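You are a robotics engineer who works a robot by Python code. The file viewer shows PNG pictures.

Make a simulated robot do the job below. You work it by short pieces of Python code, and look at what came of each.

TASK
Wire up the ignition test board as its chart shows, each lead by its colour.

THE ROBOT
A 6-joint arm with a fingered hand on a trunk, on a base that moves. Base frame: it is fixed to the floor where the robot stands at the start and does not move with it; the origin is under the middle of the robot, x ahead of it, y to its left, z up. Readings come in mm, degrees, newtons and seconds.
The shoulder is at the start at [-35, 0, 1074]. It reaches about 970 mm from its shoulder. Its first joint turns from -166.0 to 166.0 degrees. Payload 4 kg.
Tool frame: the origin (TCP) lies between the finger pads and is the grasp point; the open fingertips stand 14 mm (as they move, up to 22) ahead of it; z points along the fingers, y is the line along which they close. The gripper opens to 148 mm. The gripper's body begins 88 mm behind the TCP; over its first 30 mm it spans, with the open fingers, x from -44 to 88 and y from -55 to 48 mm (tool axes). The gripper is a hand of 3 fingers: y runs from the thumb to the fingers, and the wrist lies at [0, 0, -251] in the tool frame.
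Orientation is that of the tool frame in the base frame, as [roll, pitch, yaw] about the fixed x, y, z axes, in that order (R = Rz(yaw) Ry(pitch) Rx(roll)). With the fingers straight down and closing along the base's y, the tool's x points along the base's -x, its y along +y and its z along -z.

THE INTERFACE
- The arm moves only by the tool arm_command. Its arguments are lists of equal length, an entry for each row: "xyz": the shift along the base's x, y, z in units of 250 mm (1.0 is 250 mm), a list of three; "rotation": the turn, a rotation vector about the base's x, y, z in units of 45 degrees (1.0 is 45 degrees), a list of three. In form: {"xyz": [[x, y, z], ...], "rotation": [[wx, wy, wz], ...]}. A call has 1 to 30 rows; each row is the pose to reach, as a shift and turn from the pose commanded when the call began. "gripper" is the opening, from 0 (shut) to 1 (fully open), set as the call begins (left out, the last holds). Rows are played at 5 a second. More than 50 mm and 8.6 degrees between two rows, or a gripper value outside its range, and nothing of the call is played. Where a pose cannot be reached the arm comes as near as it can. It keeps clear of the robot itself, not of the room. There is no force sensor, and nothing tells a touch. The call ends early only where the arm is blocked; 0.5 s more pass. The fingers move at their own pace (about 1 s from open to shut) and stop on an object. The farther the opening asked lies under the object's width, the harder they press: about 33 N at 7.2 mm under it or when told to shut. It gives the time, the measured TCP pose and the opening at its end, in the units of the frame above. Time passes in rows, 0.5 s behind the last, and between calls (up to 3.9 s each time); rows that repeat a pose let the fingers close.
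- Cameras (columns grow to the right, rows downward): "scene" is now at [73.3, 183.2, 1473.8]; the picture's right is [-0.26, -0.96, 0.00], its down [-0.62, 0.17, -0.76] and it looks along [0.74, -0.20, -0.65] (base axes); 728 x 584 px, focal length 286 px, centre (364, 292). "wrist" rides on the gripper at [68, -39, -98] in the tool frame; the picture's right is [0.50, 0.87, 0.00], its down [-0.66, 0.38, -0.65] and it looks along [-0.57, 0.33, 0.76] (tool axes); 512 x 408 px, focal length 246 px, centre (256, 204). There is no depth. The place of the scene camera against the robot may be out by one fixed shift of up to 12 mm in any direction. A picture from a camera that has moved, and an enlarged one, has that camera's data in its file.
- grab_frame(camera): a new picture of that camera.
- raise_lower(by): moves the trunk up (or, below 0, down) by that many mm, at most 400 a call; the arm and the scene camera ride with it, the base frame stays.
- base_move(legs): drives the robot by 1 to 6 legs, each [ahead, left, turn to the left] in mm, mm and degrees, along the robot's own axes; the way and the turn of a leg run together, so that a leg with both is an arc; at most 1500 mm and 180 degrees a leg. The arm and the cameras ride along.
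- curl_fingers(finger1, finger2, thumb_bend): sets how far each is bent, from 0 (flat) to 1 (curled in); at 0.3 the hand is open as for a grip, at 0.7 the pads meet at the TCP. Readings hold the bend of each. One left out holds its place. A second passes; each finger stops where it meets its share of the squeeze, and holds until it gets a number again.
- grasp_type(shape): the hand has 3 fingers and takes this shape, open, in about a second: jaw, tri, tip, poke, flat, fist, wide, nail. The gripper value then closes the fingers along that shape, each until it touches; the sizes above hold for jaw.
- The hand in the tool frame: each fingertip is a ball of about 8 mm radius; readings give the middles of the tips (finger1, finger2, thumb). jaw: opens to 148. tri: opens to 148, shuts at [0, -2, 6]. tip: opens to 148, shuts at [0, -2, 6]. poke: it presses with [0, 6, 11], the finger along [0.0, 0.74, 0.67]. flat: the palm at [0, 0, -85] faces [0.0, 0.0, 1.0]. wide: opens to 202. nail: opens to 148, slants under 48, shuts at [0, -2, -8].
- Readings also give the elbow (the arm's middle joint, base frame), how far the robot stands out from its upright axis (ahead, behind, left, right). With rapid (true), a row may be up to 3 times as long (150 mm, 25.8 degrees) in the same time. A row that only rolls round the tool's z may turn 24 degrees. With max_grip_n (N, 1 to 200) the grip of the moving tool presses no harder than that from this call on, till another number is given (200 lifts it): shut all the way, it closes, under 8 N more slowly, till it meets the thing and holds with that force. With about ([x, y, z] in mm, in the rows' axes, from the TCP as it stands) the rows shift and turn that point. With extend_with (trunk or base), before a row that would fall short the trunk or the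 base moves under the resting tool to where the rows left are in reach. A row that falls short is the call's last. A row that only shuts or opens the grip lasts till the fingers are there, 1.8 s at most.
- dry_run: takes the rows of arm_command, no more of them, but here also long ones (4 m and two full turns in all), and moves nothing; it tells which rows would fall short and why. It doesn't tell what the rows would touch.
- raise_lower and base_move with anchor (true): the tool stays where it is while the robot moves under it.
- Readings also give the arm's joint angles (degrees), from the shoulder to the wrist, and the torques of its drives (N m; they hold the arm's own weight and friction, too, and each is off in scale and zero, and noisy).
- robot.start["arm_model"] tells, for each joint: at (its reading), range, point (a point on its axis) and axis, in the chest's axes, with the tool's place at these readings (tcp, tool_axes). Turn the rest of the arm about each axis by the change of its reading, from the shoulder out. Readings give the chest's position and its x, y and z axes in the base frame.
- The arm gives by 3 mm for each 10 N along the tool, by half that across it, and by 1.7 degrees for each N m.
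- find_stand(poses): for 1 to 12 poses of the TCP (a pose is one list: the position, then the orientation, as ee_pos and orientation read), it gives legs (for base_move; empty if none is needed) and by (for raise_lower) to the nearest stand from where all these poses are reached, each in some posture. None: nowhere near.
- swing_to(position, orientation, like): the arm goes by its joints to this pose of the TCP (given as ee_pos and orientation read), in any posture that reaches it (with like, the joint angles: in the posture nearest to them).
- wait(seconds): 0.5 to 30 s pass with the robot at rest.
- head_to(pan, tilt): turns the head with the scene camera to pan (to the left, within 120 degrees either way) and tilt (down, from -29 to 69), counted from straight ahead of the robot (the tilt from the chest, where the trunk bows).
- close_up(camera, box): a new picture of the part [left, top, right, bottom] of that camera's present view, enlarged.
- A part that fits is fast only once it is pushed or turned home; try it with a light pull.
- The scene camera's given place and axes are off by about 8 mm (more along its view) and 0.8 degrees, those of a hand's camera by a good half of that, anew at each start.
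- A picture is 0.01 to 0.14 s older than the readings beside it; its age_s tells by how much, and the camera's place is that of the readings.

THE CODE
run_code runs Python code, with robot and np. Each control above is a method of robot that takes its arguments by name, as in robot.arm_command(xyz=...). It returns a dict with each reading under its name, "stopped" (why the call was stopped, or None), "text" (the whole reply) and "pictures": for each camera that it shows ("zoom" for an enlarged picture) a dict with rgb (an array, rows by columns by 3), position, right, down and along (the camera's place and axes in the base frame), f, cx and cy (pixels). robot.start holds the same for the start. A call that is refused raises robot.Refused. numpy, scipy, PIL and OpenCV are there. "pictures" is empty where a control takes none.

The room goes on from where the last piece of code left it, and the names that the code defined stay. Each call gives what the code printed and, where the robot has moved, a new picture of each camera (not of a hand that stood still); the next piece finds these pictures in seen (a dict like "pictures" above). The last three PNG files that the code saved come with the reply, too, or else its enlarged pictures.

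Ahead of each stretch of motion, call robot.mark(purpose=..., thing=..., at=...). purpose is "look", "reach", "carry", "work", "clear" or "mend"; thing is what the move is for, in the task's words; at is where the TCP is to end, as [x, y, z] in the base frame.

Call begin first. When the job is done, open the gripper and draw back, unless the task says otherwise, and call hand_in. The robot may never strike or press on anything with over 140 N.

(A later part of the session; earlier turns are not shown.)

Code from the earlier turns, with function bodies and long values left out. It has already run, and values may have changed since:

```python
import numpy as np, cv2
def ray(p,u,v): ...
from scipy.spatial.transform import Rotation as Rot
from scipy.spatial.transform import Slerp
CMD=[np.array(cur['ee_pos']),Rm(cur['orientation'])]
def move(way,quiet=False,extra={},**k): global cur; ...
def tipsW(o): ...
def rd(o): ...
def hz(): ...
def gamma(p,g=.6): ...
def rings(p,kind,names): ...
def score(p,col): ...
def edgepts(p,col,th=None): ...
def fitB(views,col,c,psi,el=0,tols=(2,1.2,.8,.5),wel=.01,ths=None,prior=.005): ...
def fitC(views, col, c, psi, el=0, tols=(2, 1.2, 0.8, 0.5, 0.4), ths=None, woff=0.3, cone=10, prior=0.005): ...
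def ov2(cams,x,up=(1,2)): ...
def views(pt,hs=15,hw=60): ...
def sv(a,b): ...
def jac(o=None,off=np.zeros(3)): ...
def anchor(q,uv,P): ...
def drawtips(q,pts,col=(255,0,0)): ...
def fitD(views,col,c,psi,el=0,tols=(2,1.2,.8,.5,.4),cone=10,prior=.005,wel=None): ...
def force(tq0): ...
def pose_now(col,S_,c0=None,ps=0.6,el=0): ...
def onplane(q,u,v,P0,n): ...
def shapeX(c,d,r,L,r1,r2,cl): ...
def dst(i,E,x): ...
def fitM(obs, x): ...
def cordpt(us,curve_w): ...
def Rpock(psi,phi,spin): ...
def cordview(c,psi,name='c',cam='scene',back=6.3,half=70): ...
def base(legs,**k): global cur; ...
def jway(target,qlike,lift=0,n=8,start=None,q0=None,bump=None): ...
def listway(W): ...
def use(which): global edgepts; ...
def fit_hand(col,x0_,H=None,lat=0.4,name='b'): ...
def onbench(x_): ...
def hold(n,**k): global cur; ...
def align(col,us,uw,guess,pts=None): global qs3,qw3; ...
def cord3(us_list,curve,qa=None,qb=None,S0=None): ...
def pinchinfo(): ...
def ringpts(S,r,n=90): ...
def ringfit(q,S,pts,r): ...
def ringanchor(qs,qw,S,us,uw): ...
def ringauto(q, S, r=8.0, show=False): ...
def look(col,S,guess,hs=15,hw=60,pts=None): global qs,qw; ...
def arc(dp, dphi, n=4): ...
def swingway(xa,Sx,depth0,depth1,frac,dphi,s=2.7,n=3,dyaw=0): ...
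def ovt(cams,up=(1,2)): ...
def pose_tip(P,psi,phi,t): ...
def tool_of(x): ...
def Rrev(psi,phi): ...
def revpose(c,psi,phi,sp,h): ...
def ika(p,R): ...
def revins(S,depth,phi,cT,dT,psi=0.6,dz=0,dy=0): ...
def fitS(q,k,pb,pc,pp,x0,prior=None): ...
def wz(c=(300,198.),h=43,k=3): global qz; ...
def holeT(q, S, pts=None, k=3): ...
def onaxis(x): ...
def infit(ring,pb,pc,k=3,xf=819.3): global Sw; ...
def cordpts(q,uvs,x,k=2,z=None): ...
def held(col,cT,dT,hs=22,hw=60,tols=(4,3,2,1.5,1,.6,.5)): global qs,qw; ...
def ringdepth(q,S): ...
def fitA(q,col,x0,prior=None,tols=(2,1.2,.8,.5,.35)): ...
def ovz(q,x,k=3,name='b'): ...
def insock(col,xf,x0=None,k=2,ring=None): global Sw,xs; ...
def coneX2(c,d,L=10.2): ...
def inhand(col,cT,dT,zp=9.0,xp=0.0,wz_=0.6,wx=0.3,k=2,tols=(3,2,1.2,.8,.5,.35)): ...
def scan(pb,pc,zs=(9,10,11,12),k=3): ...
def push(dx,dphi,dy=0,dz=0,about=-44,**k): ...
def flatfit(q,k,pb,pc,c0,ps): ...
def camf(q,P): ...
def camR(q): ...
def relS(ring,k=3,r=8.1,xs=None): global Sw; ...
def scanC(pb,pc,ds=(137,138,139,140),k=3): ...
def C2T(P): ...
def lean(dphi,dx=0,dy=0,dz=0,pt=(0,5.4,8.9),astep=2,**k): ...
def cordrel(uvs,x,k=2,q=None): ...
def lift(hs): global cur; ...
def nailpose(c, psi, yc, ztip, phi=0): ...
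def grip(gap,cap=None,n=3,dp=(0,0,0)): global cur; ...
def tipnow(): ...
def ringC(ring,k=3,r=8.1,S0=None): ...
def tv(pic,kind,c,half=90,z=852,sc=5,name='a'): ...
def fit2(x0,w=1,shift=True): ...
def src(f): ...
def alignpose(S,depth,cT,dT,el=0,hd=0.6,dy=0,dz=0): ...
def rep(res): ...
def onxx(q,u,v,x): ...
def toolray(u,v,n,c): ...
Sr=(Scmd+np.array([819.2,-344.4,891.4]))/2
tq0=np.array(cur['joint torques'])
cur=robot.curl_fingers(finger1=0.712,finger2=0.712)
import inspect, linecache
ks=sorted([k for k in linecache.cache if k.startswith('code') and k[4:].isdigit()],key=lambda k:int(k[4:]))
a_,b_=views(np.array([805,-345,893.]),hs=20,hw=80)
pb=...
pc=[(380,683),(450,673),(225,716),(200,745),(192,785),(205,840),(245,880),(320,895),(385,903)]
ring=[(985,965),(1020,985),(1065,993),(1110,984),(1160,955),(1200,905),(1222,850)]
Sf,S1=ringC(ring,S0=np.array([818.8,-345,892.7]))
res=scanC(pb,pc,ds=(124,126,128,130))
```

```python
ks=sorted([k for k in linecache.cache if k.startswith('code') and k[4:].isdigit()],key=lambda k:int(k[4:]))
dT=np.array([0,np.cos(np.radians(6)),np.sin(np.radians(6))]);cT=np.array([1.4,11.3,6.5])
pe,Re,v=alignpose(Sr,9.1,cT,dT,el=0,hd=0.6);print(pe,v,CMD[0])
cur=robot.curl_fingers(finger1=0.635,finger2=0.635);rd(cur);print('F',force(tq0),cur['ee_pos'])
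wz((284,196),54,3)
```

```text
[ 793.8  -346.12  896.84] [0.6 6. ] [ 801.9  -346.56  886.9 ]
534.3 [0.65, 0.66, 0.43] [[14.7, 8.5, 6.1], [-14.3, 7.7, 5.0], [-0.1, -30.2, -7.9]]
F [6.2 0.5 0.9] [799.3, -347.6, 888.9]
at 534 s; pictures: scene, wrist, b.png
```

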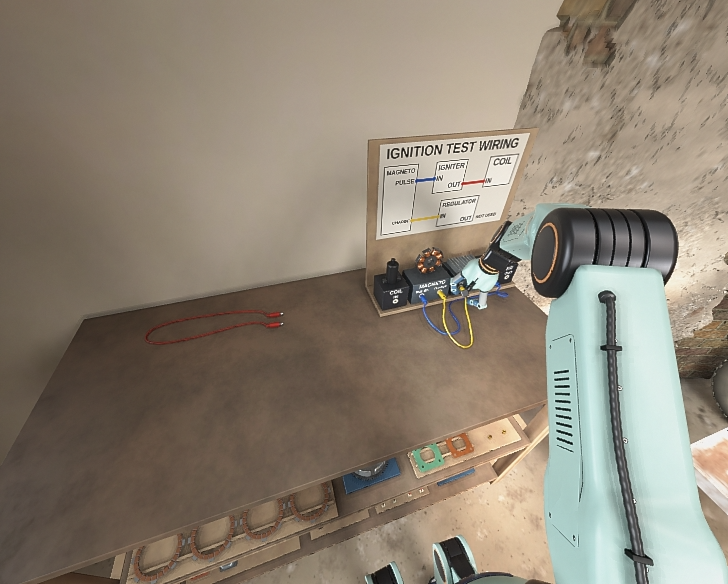

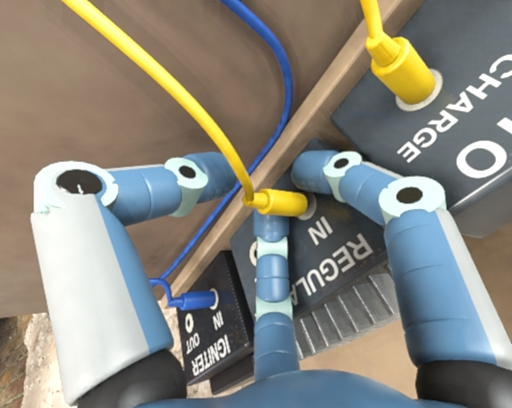

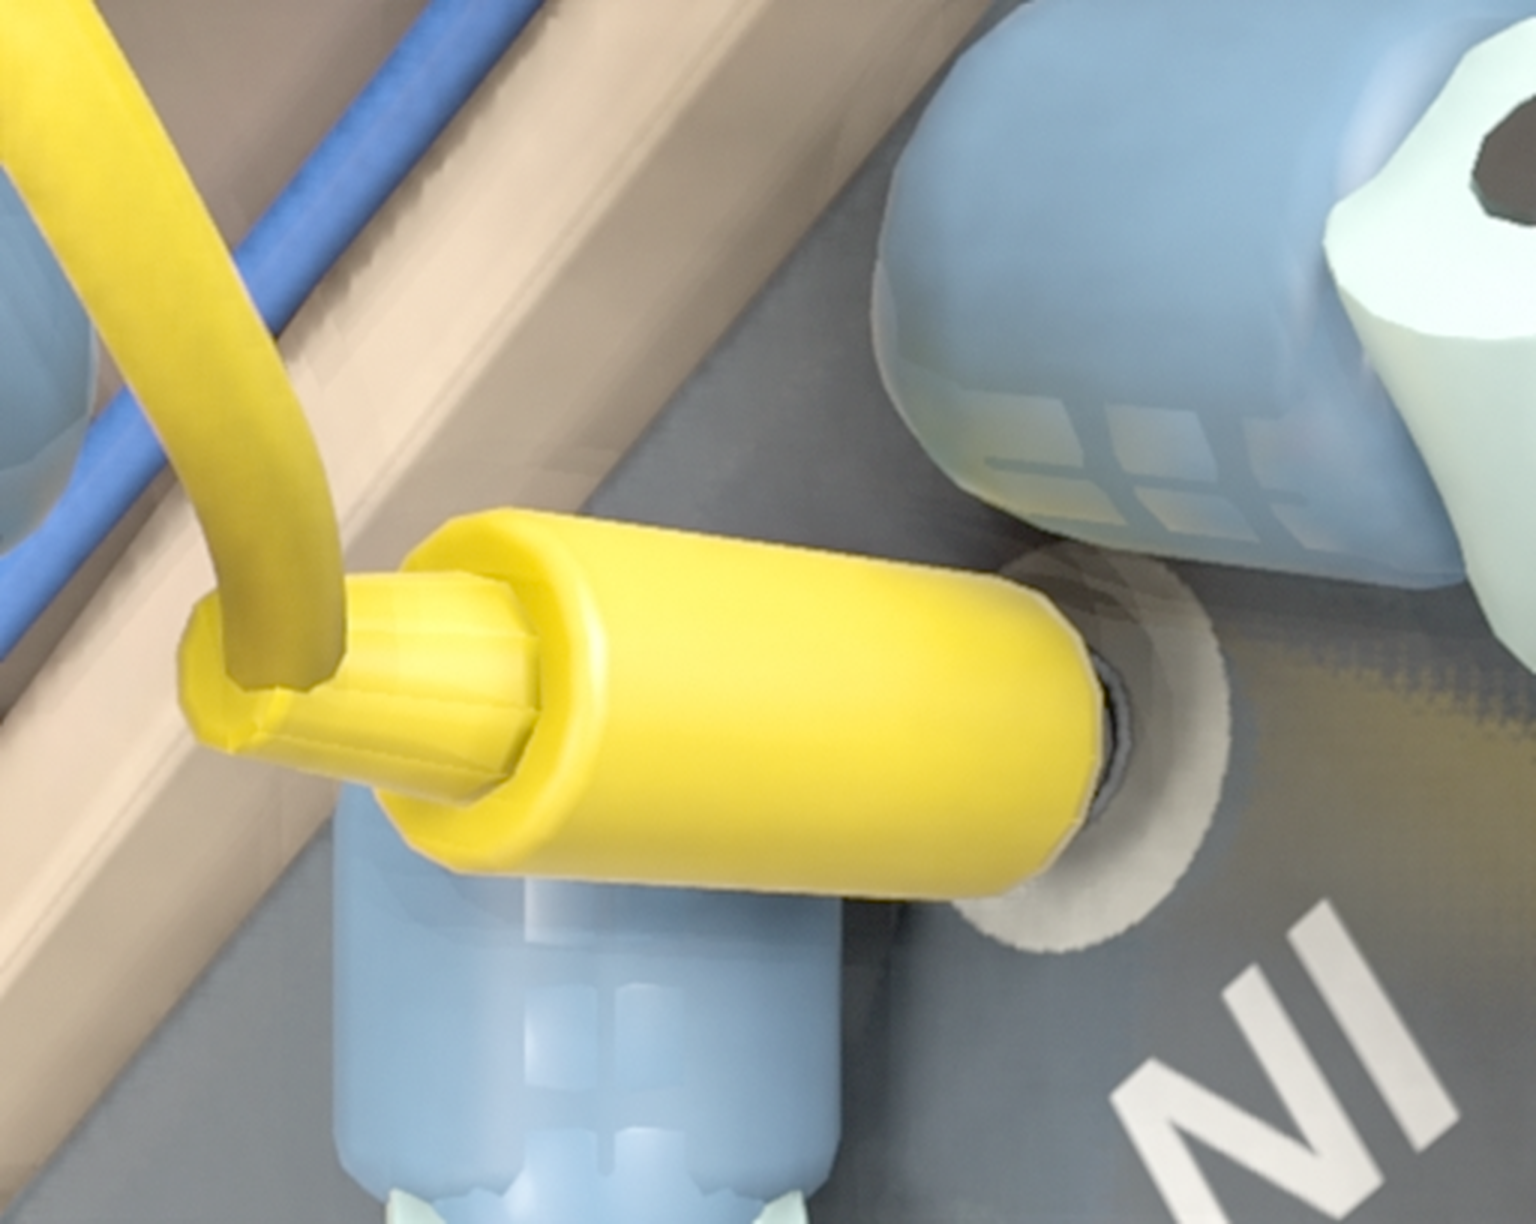

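```python
robot.mark(purpose='reach',thing='tail of the yellow plug in REGULATOR IN',at=[float(a) for a in pe])
pm=CMD[0]*.7+pe*.3+[-4,0,0];Rmm=Slerp([0,1],Rot.from_matrix([CMD[1],Re]))(.25).as_matrix()
o=move([(pm,Rmm),(pe+[-2,0,0],Re)],step=5,astep=4)
tq0=np.array(cur['joint torques'])
wz((300,196),60,3)
```

```text
t 536.0 pos [790.4, -346.2, 898.3] err [-1.4  -0.08  1.46] aerr [-0.1 -0.   0.4] 
 q [28.1, 49.1, 0.0, 54.4, 8.3, 62.7, -31.7] tips [[15.5, 10.2, 5.8], [-14.0, 7.8, 8.5], [-0.1, -30.2, -7.9]] [0.64, 0.65, 0.43] base [200.5, -43.6, 0.4] chest [136.2, -43.9, 1078.2]
at 536 s; pictures: scene, wrist, b.png
```

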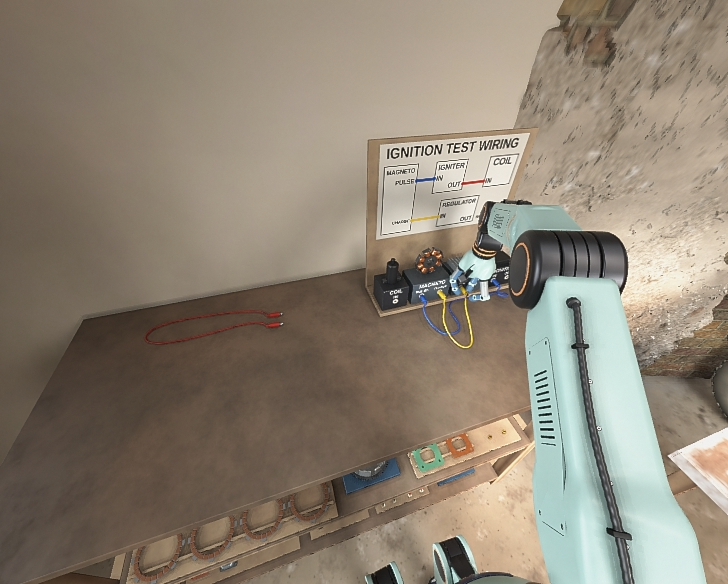

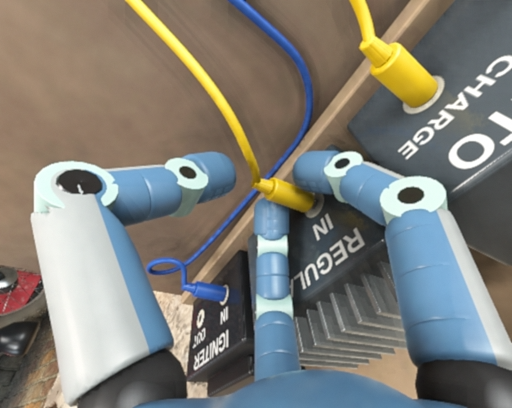

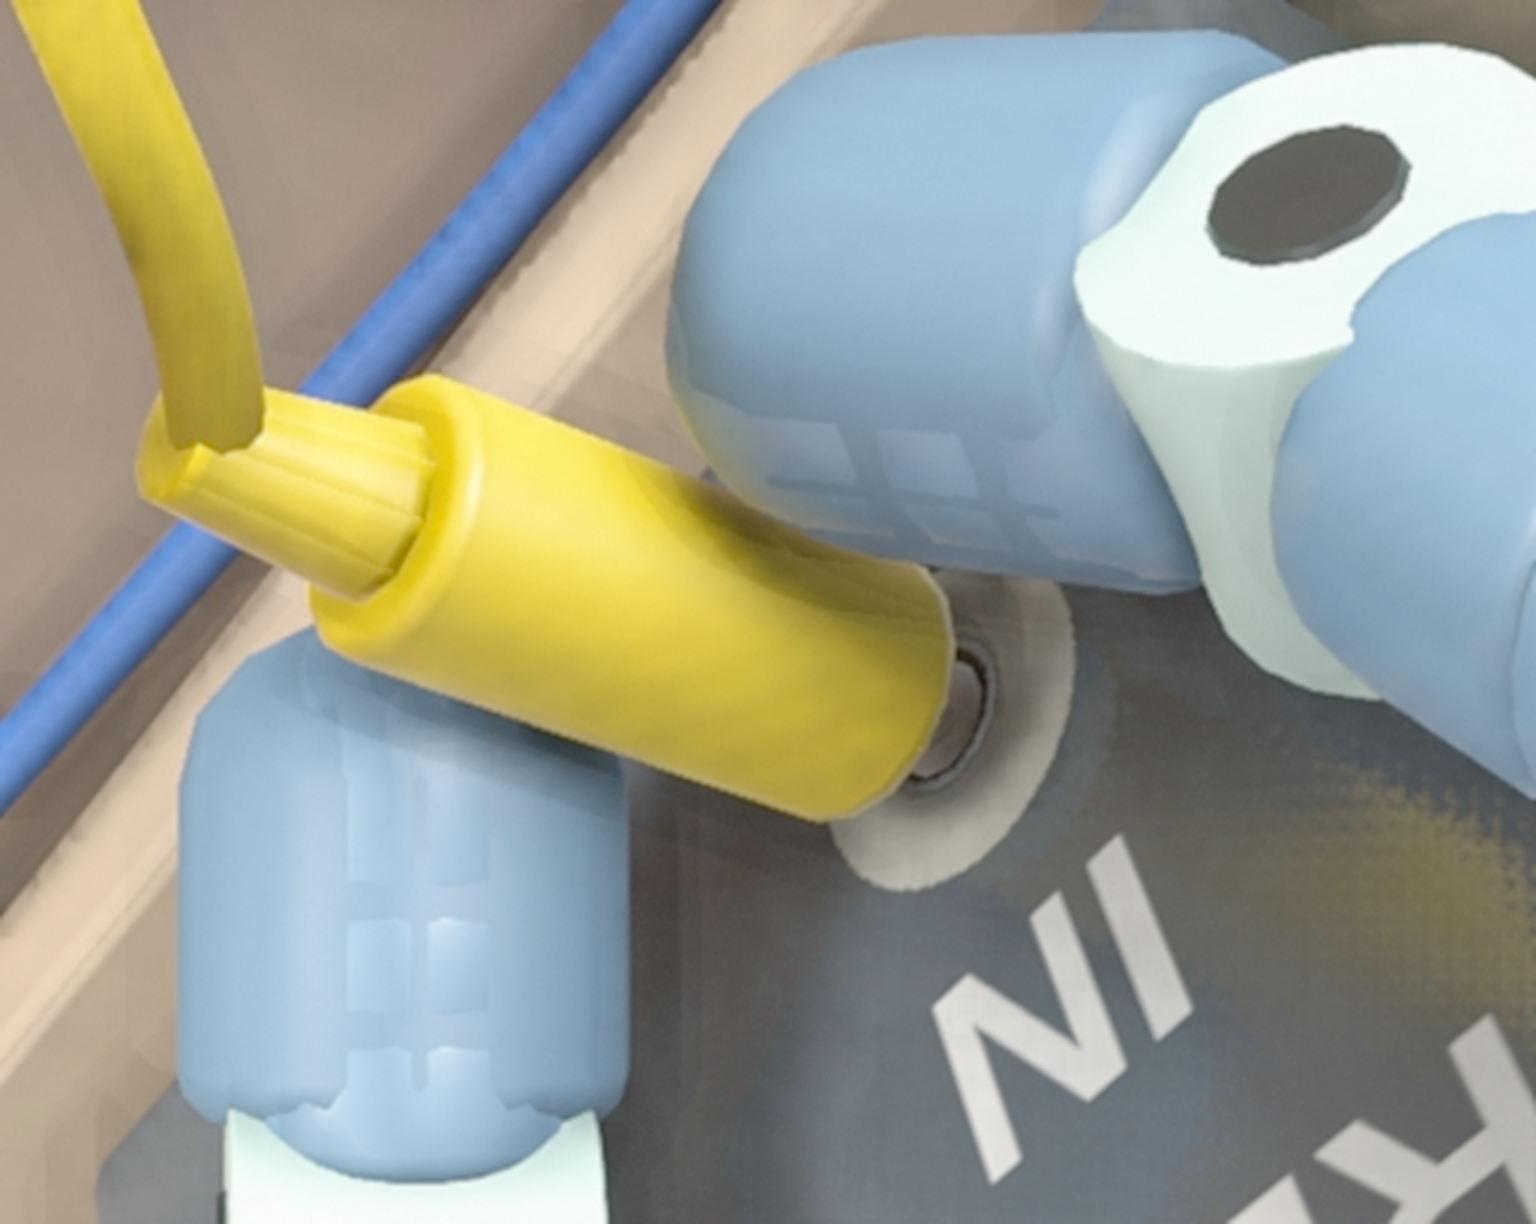

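```python
pb=[(373,405),(400,383),(435,375),(520,407),(620,448),(700,481),(311,600),(316,630),(335,652),(420,681),(560,732),(700,781),(790,813),(825,821),(870,805),(910,770),(940,720),(955,655),(948,605)]
pc=[(275,391),(325,399),(365,407),(158,400),(140,435),(137,475),(150,500),(220,538),(300,575)]
ring=[(833,835),(855,872),(905,890),(960,872),(1010,820),(1050,750),(1072,680),(1068,620),(1052,588)]
Sf,S1=ringC(ring,S0=np.array([818.8,-345,892.7]));Sw=S1
x0=np.r_[np.array([801,-345,893.]),0,0];res=scanC(pb,pc,ds=(135,137,139));rep(res)
print(tipsW(cur))
```

```text
ring free [ 818.89 -346.5   891.97] 0.58 cam [ 33.58   0.23 143.72] | on old depth [ 818.1  -345.99  892.7 ] cam [ 33.24   0.14 142.59]
None [ 0.76 -3.39] 0.106 cam [ 18.3   -4.6  134.35] tool [1.76 9.86 5.37] cone end [  1.87 -13.02   1.53] tip-S [4.5  0.12 0.04]
135 [ 1.25 -2.63] 0.106 cam [ 18.37  -4.62 134.98] tool [ 1.46 10.12  5.87] cone end [  1.37 -12.81   2.32] tip-S [ 4.83  0.01 -0.13]
137 [2.97 0.01] 0.135 cam [ 18.6   -4.69 136.92] tool [ 0.53 10.93  7.39] cone end [ -0.25 -12.13   4.91] tip-S [ 5.81 -0.24 -0.53]
139 [5.06 3.2 ] 0.181 cam [ 18.83  -4.76 138.86] tool [-0.4  11.73  8.91] cone end [ -2.02 -11.38   7.72] tip-S [ 6.7  -0.35 -0.72]
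[ 800.44 -346.17  894.06] yaw -0.3 pitch down 9.5
[ 800.76 -346.47  893.6 ] yaw 0.2 pitch down 8.8
[ 801.75 -347.38  892.17] yaw 1.9 pitch down 6.1
[ 802.72 -348.29  890.75] yaw 4.0 pitch down 2.9
[[ 800.88 -330.52  893.57]
 [ 799.29 -360.06  890.69]
 [ 759.55 -346.83  903.  ]]
at 536 s; pictures: none, as the robot has not moved
```

```python
robot.mark(purpose='work',thing='push yellow plug into REGULATOR IN',at=[float(a) for a in pe+[1,0,0]])
cur=robot.curl_fingers(finger1=0.675,finger2=0.675);rd(cur);print('F',force(tq0),cur['ee_pos'])
cur=robot.curl_fingers(thumb_bend=0.56);rd(cur);print('F',force(tq0),cur['ee_pos'])
wz((288,196),54,3)
```

```text
537.3 [0.65, 0.67, 0.43] [[14.1, 10.4, 6.7], [-10.5, 9.8, 3.6], [-0.1, -30.2, -7.9]]
F [ 0.7 -1.5  2. ] [789.5, -347.1, 897.9]
538.3 [0.69, 0.65, 0.56] [[9.6, 4.6, 4.6], [-12.5, 8.8, 7.0], [0.6, -34.2, 5.8]]
F [ 0.1 -1.5  2.9] [789.5, -347.2, 897.5]
at 538 s; pictures: scene, wrist, b.png
```

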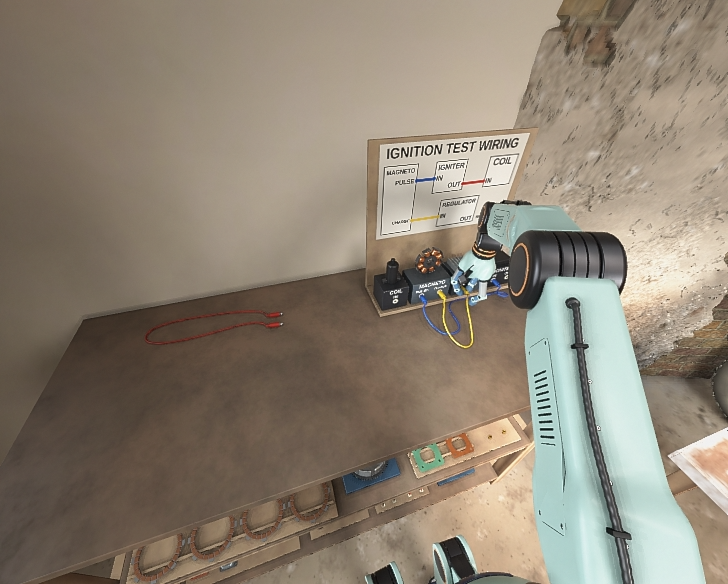

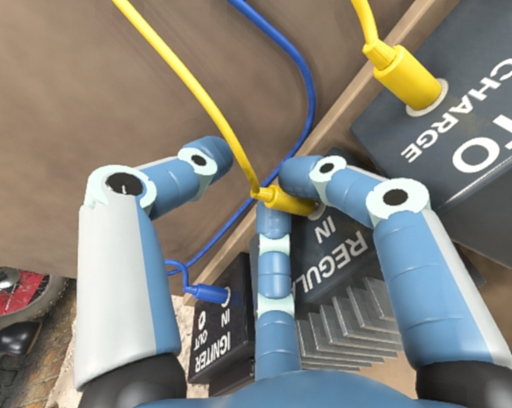

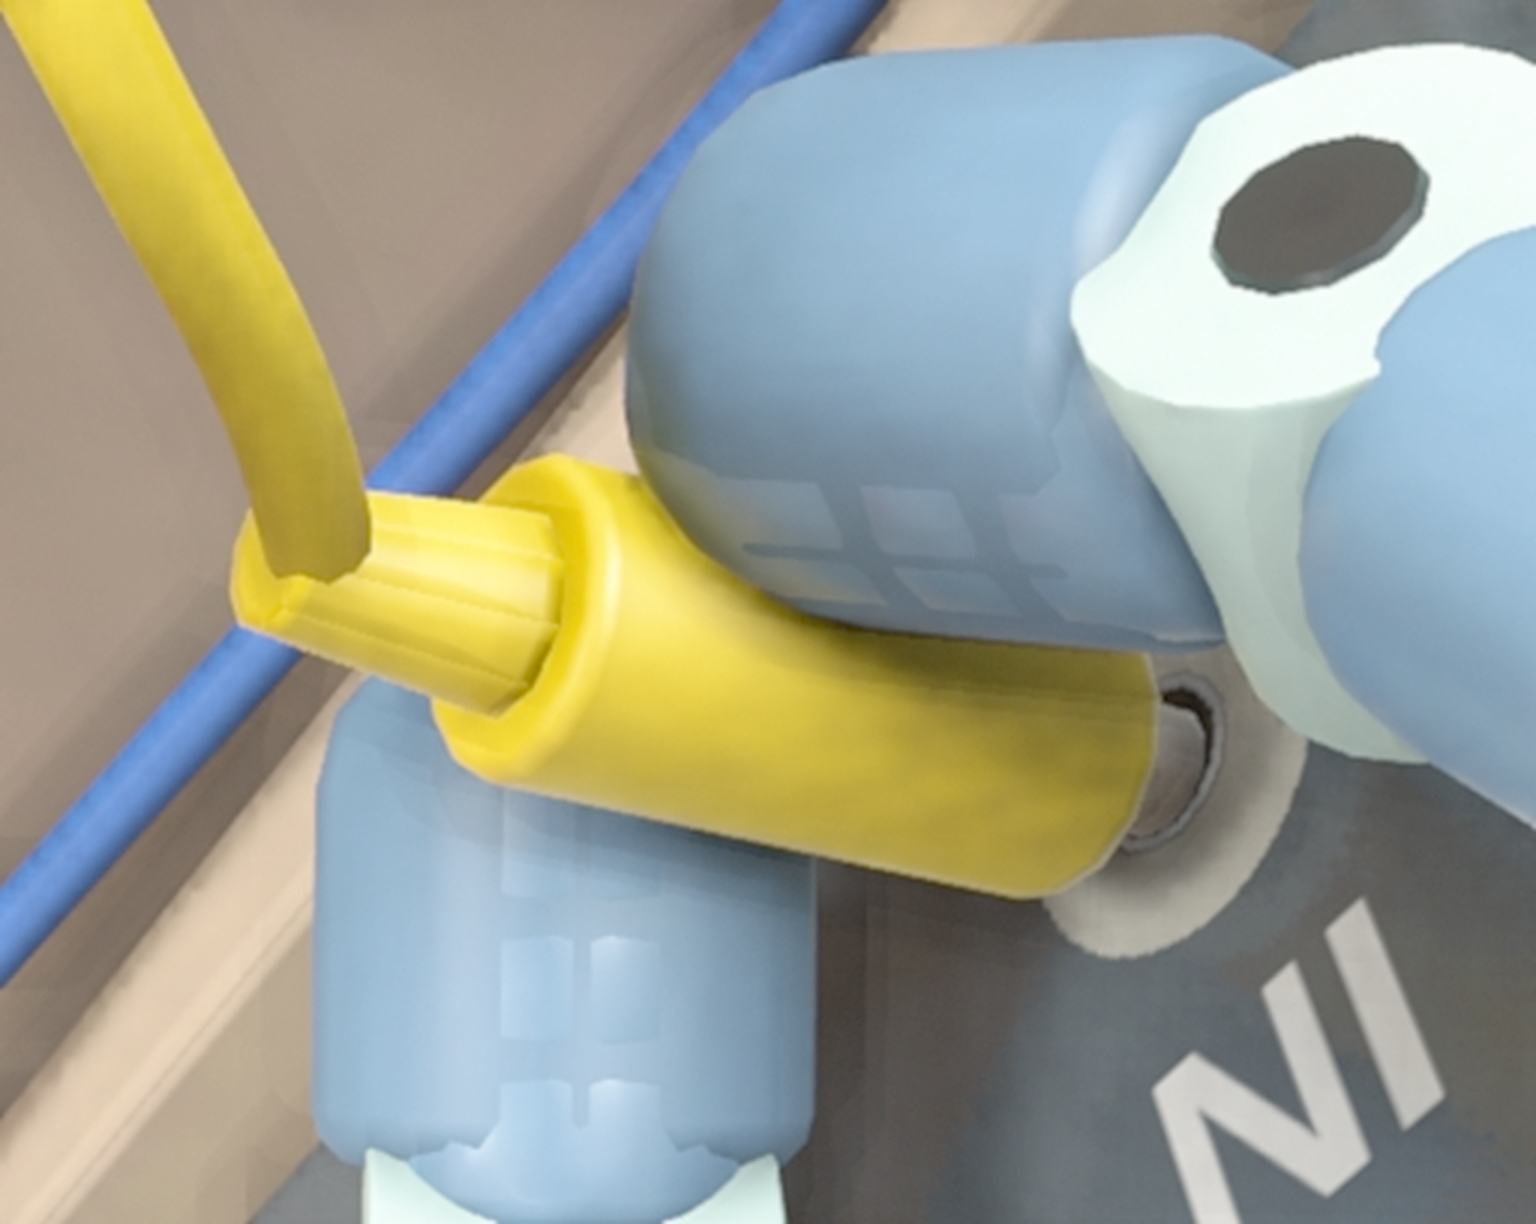

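```python
a_,b_=views(np.array([805,-350,925.]),hs=34,hw=130);sv(a_,b_)
print(CMD[0],cur['ee_pos'],cur['orientation'],cur['joint torques'])
```

```text
[ 791.8  -346.12  896.84] [789.5, -347.2, 897.5] [174.2, 0.1, 90.8] [1.69, -34.34, 0.3, -7.67, 0.32, -0.82, -0.02]
at 538 s; pictures: a.png, b.png
```

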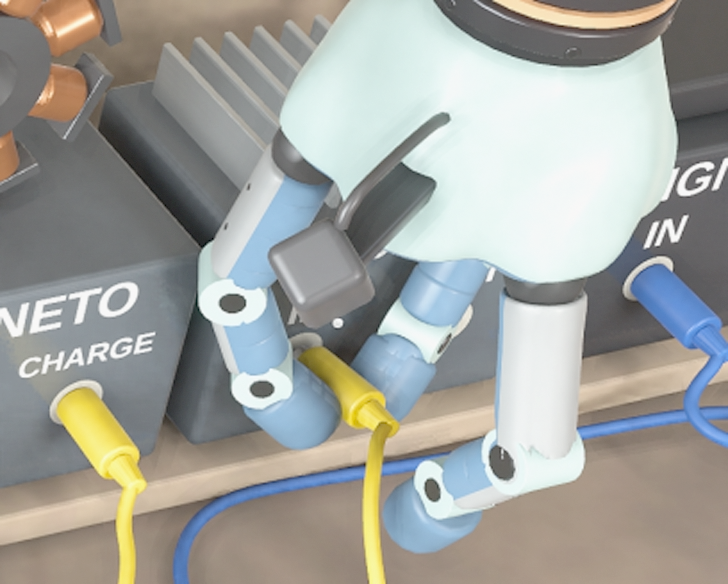

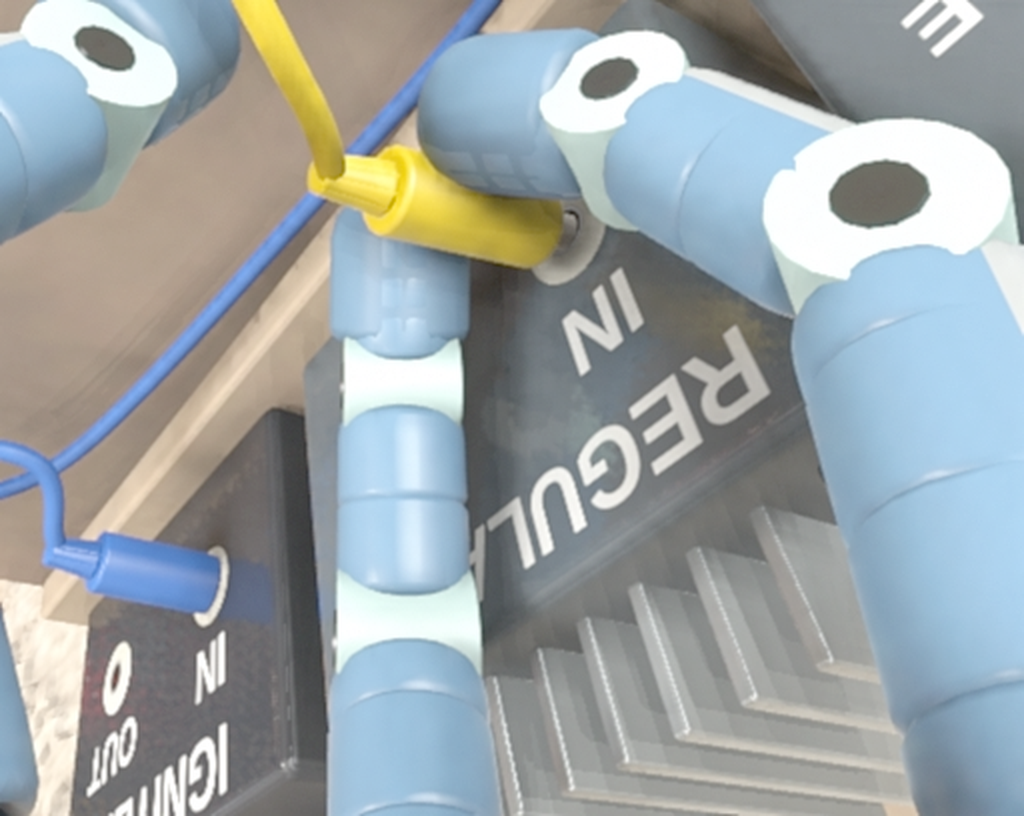

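```python
pb=[(484,497),(515,470),(558,454),(600,466),(434,705),(445,742),(475,772),(560,796),(700,827),(850,860),(970,888),(1025,899),(1070,885),(1110,852),(1140,800),(1157,735),(1152,675)]
pc=[(380,490),(430,495),(475,499),(248,515),(234,545),(231,590),(243,623),(320,654),(420,689)]
ring=[(1047,905),(1070,940),(1120,957),(1180,940),(1235,890),(1278,825),(1303,760)]
Sf,S1=ringC(ring,S0=np.array([818.8,-346,892.3]));Sw=S1
x0=np.r_[np.array([801,-345,893.]),0,0];res=scanC(pb,pc,ds=(133,135));rep(res)
print(tipsW(cur))
# top edge of the regulator face from the wrist picture
for px in [(490,622),(650,517),(800,412)]:
    o_,d_=ray(b_,px[0]/2,px[1]/2);print(o_+d_*(819-o_[0])/d_[0])
for i in range(380,387): pass
```

```text
ring free [ 820.08 -344.76  892.44] 0.38 cam [ 34.65   1.64 142.59] | on old depth [ 820.04 -344.72  892.6 ] cam [ 34.65   1.72 142.44]
None [ 3.64 -7.47] 0.079 cam [ 18.46  -1.55 133.44] tool [ 0.37 10.88  2.7 ] cone end [ -0.79 -11.67  -2.62] tip-S [3.44 0.13 0.04]
133 [ 3.33 -7.92] 0.079 cam [ 18.41  -1.55 133.01] tool [ 0.59 10.7   2.37] cone end [ -0.44 -11.82  -3.13] tip-S [3.2  0.22 0.17]
135 [41.51 32.95] 0.29 cam [ 18.17  -1.91 134.98] tool [-0.41 10.99  4.1 ] cone end [-13.1   -4.96  15.17] tip-S [-4.32 10.3  13.62]
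[ 801.51 -346.    895.53] yaw 2.9 pitch down 13.3
[ 801.29 -345.78  895.83] yaw 2.6 pitch down 13.7
[ 801.77 -346.78  894.15] yaw 38.5 pitch down -28.5
[[ 794.41 -337.54  893.37]
 [ 799.14 -359.58  891.45]
 [ 756.06 -347.08  888.27]]
[ 819.   -376.36  937.49]
[ 819.   -346.7   937.88]
[ 819.   -324.91  937.58]
at 538 s; pictures: none, as the robot has not moved
```

```python
Scmd=CMD[0]+CMD[1]@C2T(Sf);print(Scmd)
dT=np.array([0,np.cos(np.radians(9)),np.sin(np.radians(9))]);cT=np.array([1.4,9.,8.6])
pe,Re,v=alignpose(Scmd+[-0.4,0,-0.5],4,cT,dT,el=0,hd=0.6);print(pe,v,CMD[0])
robot.mark(purpose='reach',thing='tail of the yellow plug in REGULATOR IN',at=[float(a) for a in pe])
cur=robot.curl_fingers(finger1=0.64,finger2=0.64);rd(cur);print('F',force(tq0),cur['ee_pos'])
o=move([(pe,Re)],step=3,astep=3)
print('F',force(tq0));tq0=np.array(cur['joint torques'])
wz((288,196),54,3)
```

```text
[ 821.5  -344.45  892.28]
[ 792.68 -346.14  898.86] [0.6 9. ] [ 791.8  -346.12  896.84]
539.6 [0.65, 0.65, 0.56] [[13.9, 11.7, 5.4], [-12.5, 8.8, 7.0], [0.6, -34.2, 5.8]]
F [ 0.7 -2.3 -0.8] [790.5, -346.2, 898.3]
t 540.6 pos [792.0, -346.8, 899.2] err [-0.68 -0.66  0.34] aerr [-0.   0.   0.2] 
 q [28.5, 47.2, 0.0, 58.1, 10.4, 58.7, -33.3] tips [[18.7, 9.6, 3.9], [-13.8, 10.2, 6.9], [0.6, -34.2, 5.8]] [0.64, 0.65, 0.56] base [200.5, -43.6, 0.4] chest [137.2, -42.3, 1079.6]
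F [-1.3 -1.5 -0.4]
at 541 s; pictures: scene, wrist, b.png
```

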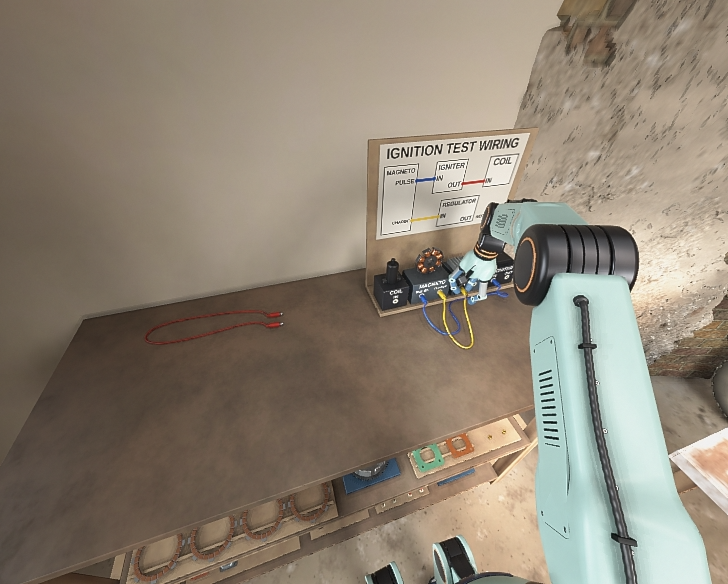

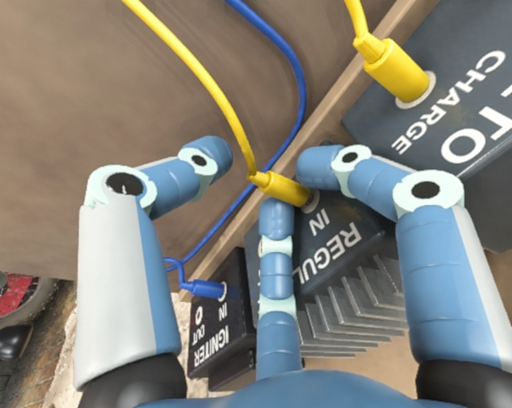

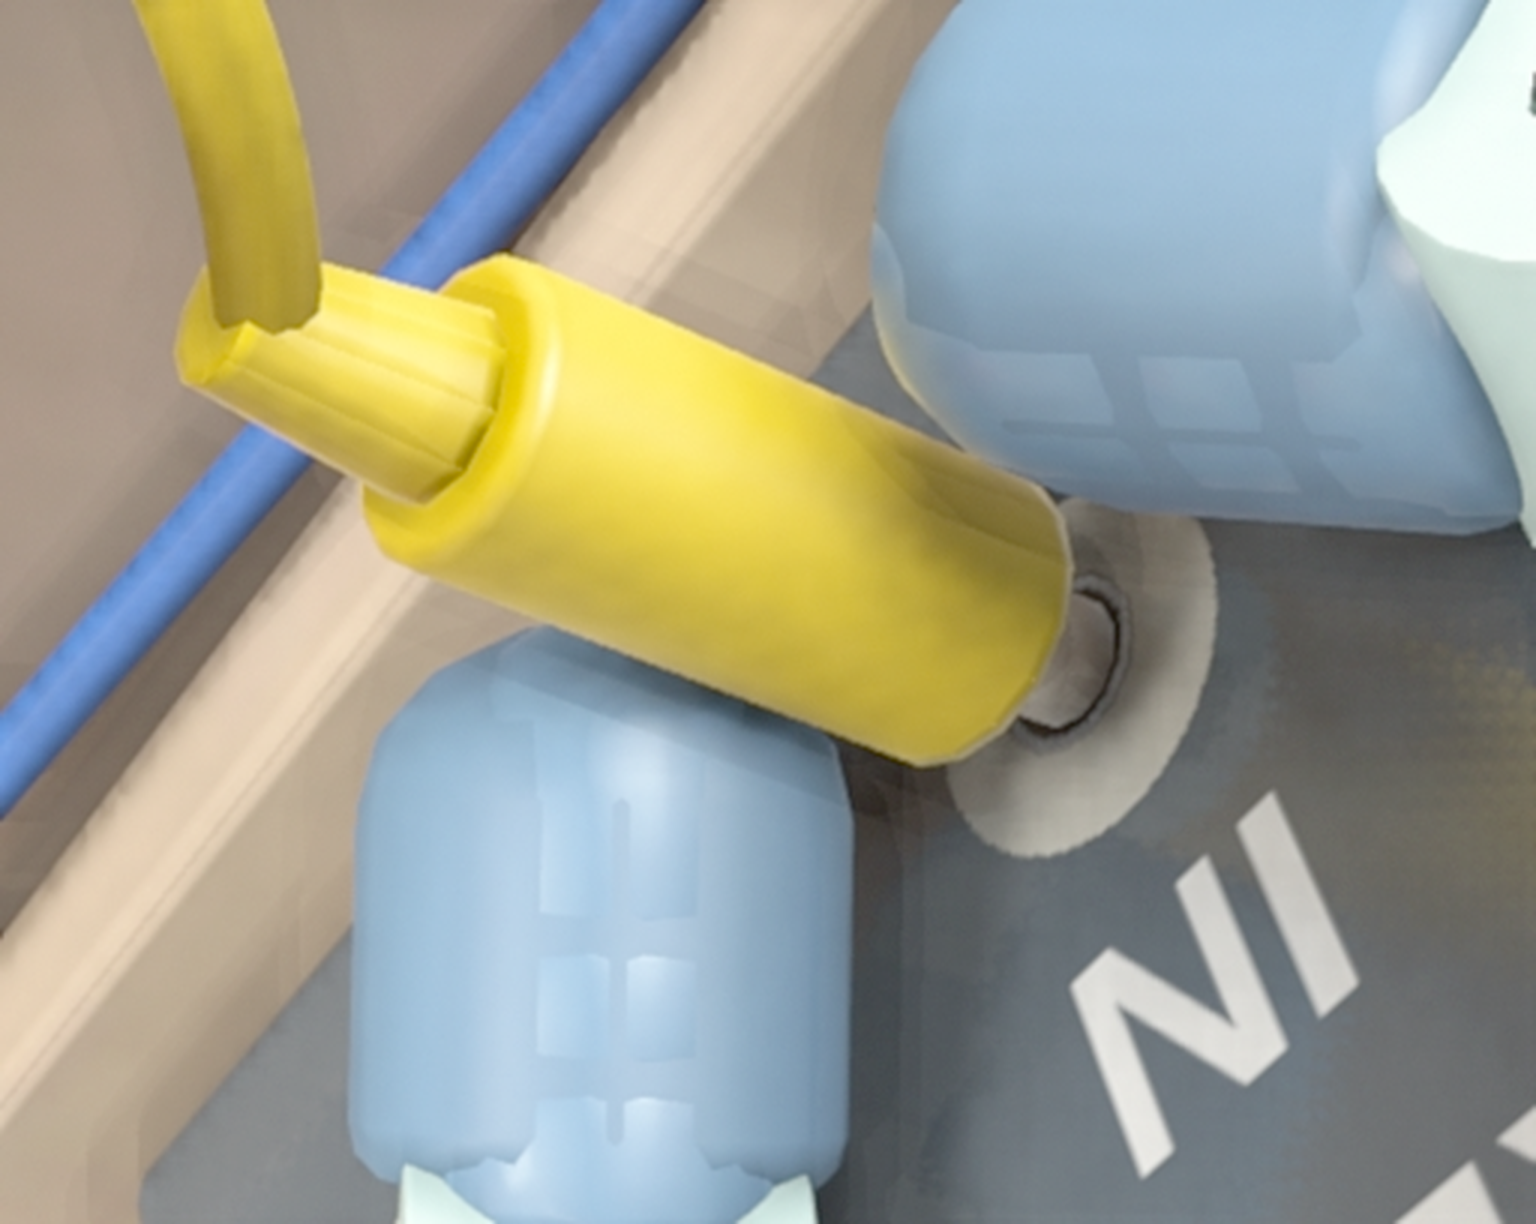

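```python
pb=[(442,290),(470,267),(505,254),(600,291),(720,346),(850,404),(960,453),(1035,484),(1062,520),(1071,570),(1058,635),(1030,695),(990,742),(930,765),(880,748),(760,703),(620,648),(480,593),(400,561),(372,530),(364,492)]
pc=[(330,263),(380,276),(430,289),(203,270),(183,305),(176,350),(188,380),(260,421),(350,473)]
ring=[(950,780),(975,830),(1035,857),(1095,835),(1150,775),(1195,695),(1216,610),(1208,545)]
Sf,S1=ringC(ring,S0=np.array([819.5,-345.5,892.3]));Sw=S1
x0=np.r_[np.array([801,-345,893.]),0,0];res=scanC(pb,pc,ds=(135,137));rep(res)
```

```text
ring free [ 817.81 -344.57  893.98] 0.82 cam [ 31.07  -2.56 143.49] | on old depth [ 819.43 -345.72  892.38] cam [ 31.63  -2.46 145.98]
None [-0.74 -0.14] 0.073 cam [ 15.87  -8.   135.87] tool [1.89 6.94 8.73] cone end [  2.54 -15.96   5.08] tip-S [2.73 0.72 1.1 ]
135 [-1.4  -1.19] 0.076 cam [ 15.78  -7.95 135.03] tool [2.29 6.61 8.05] cone end [  3.2  -16.21   3.99] tip-S [2.28 0.86 1.31]
137 [0.18 1.34] 0.08 cam [ 15.98  -8.07 136.97] tool [1.38 7.37 9.61] cone end [  1.66 -15.63   6.56] tip-S [3.29 0.57 0.87]
[ 799.96 -344.71  893.53] yaw -1.6 pitch down 9.0
[ 799.52 -344.32  894.14] yaw -2.3 pitch down 10.1
[ 800.53 -345.22  892.72] yaw -0.7 pitch down 7.6
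at 541 s; pictures: none, as the robot has not moved
```

```python
robot.mark(purpose='work',thing='push yellow plug into REGULATOR IN',at=[float(a) for a in CMD[0]+[7,0,0]])
cur=robot.curl_fingers(thumb_bend=0.635);rd(cur);print('F',force(tq0),cur['ee_pos'])
o=move([(CMD[0]+[4,0.4,0],CMD[1])],step=1.4,extra={'max_grip_n':28})
print('F',force(tq0));wz((284,190),54,3)
```

```text
541.9 [0.64, 0.65, 0.63] [[18.5, 10.0, 3.3], [-13.8, 9.4, 6.7], [0.7, -19.8, 4.9]]
F [3.9 0.5 1.2] [790.3, -345.8, 899.4]
t 543.3 pos [791.5, -346.1, 900.7] err [-5.18 -0.36  1.84] aerr [0.1 0.3 0.5] 
 q [28.5, 47.5, 0.0, 57.7, 10.3, 58.9, -33.5] tips [[17.9, 11.2, 5.6], [-15.0, 9.9, 8.0], [-0.2, -21.0, 2.8]] [0.64, 0.64, 0.61] base [200.4, -43.6, 0.4] chest [136.0, -42.0, 1079.2]
F [ 8.3 -0.5  2.7]
at 543 s; pictures: scene, wrist, b.png
```

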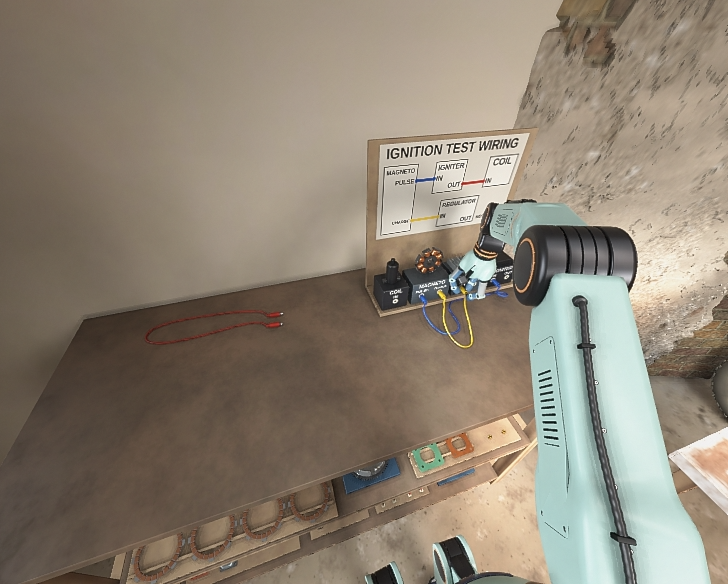

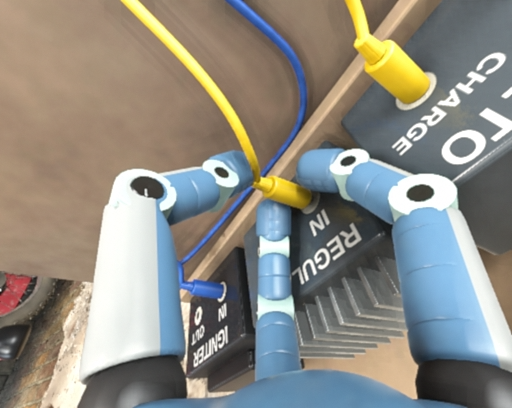

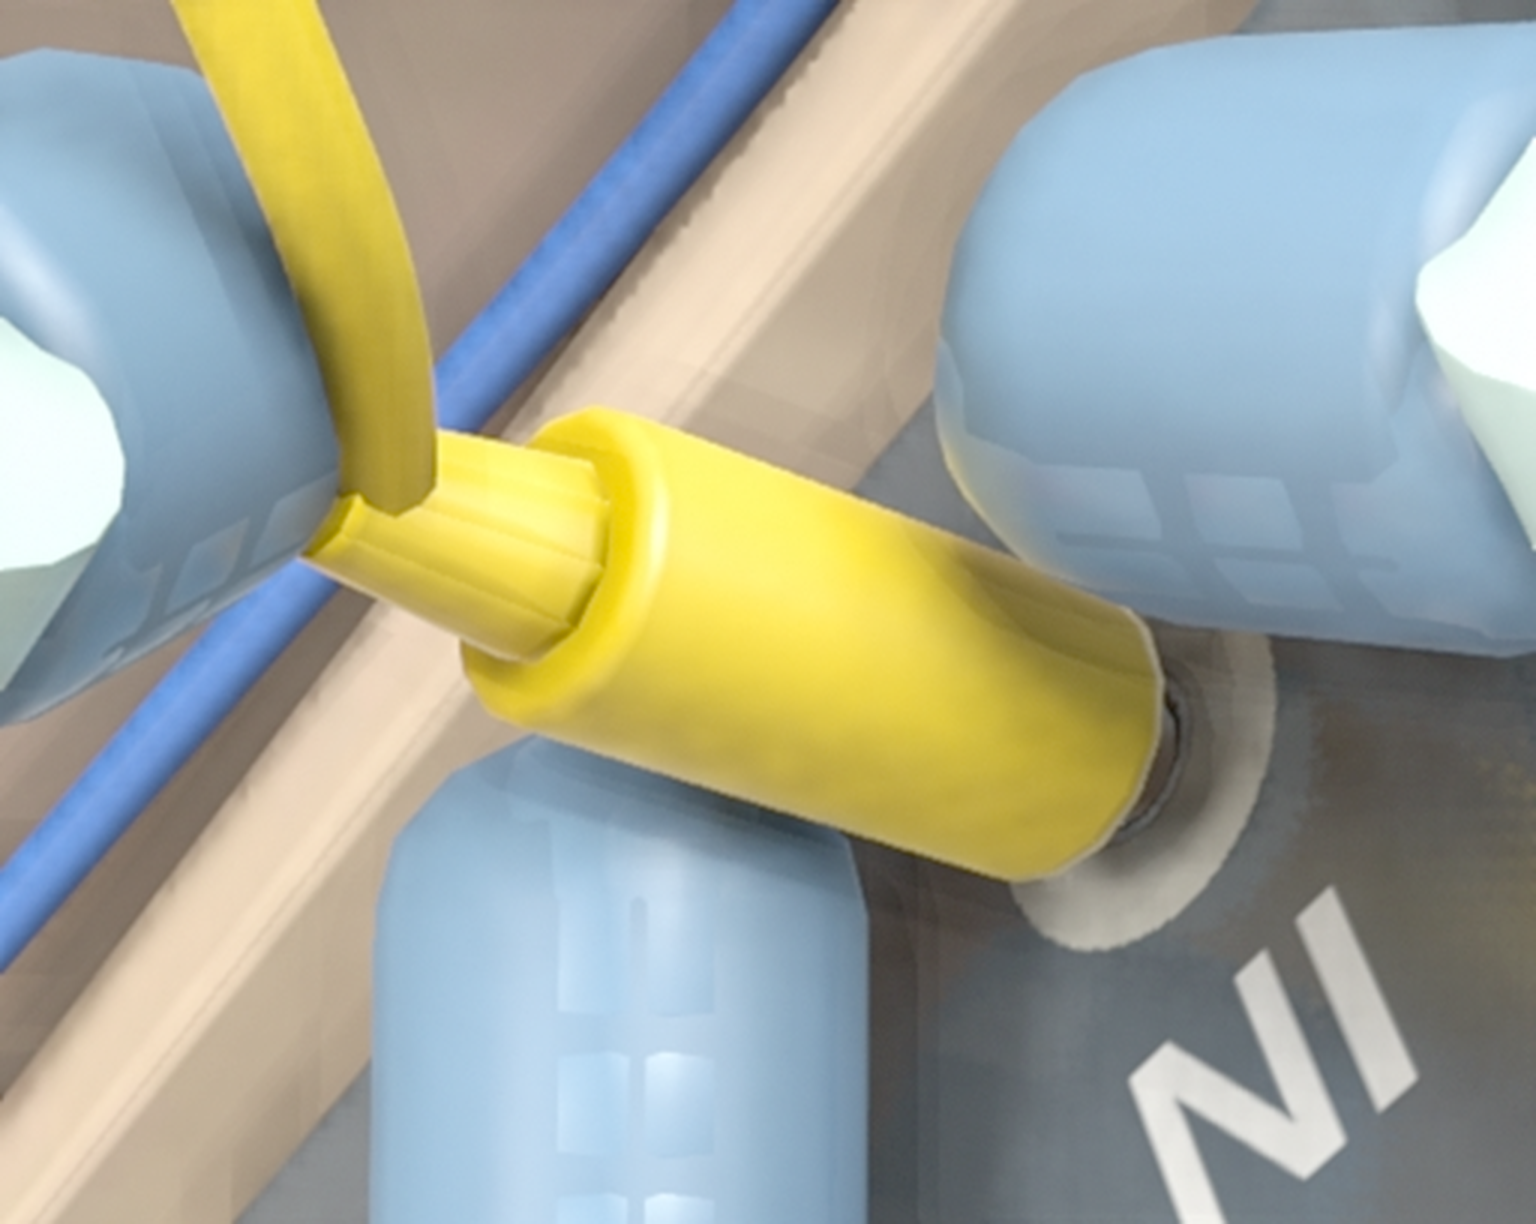

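```python
o=move([(CMD[0]+[1,0,-2],CMD[1])],step=1.4,quiet=True);print('F',force(tq0))
cur=robot.curl_fingers(thumb_bend=0.675);rd(cur);print('F',force(tq0),cur['ee_pos'])
wz((284,190),54,3)
```

```text
F [ 7.1  2.  -0.2]
545.8 [0.64, 0.64, 0.64] [[19.1, 8.5, 3.9], [-15.6, 9.2, 6.5], [0.8, -14.3, 4.1]]
F [11.8  3.5  5.1] [792.1, -346.6, 895.9]
at 546 s; pictures: scene, wrist, b.png
```

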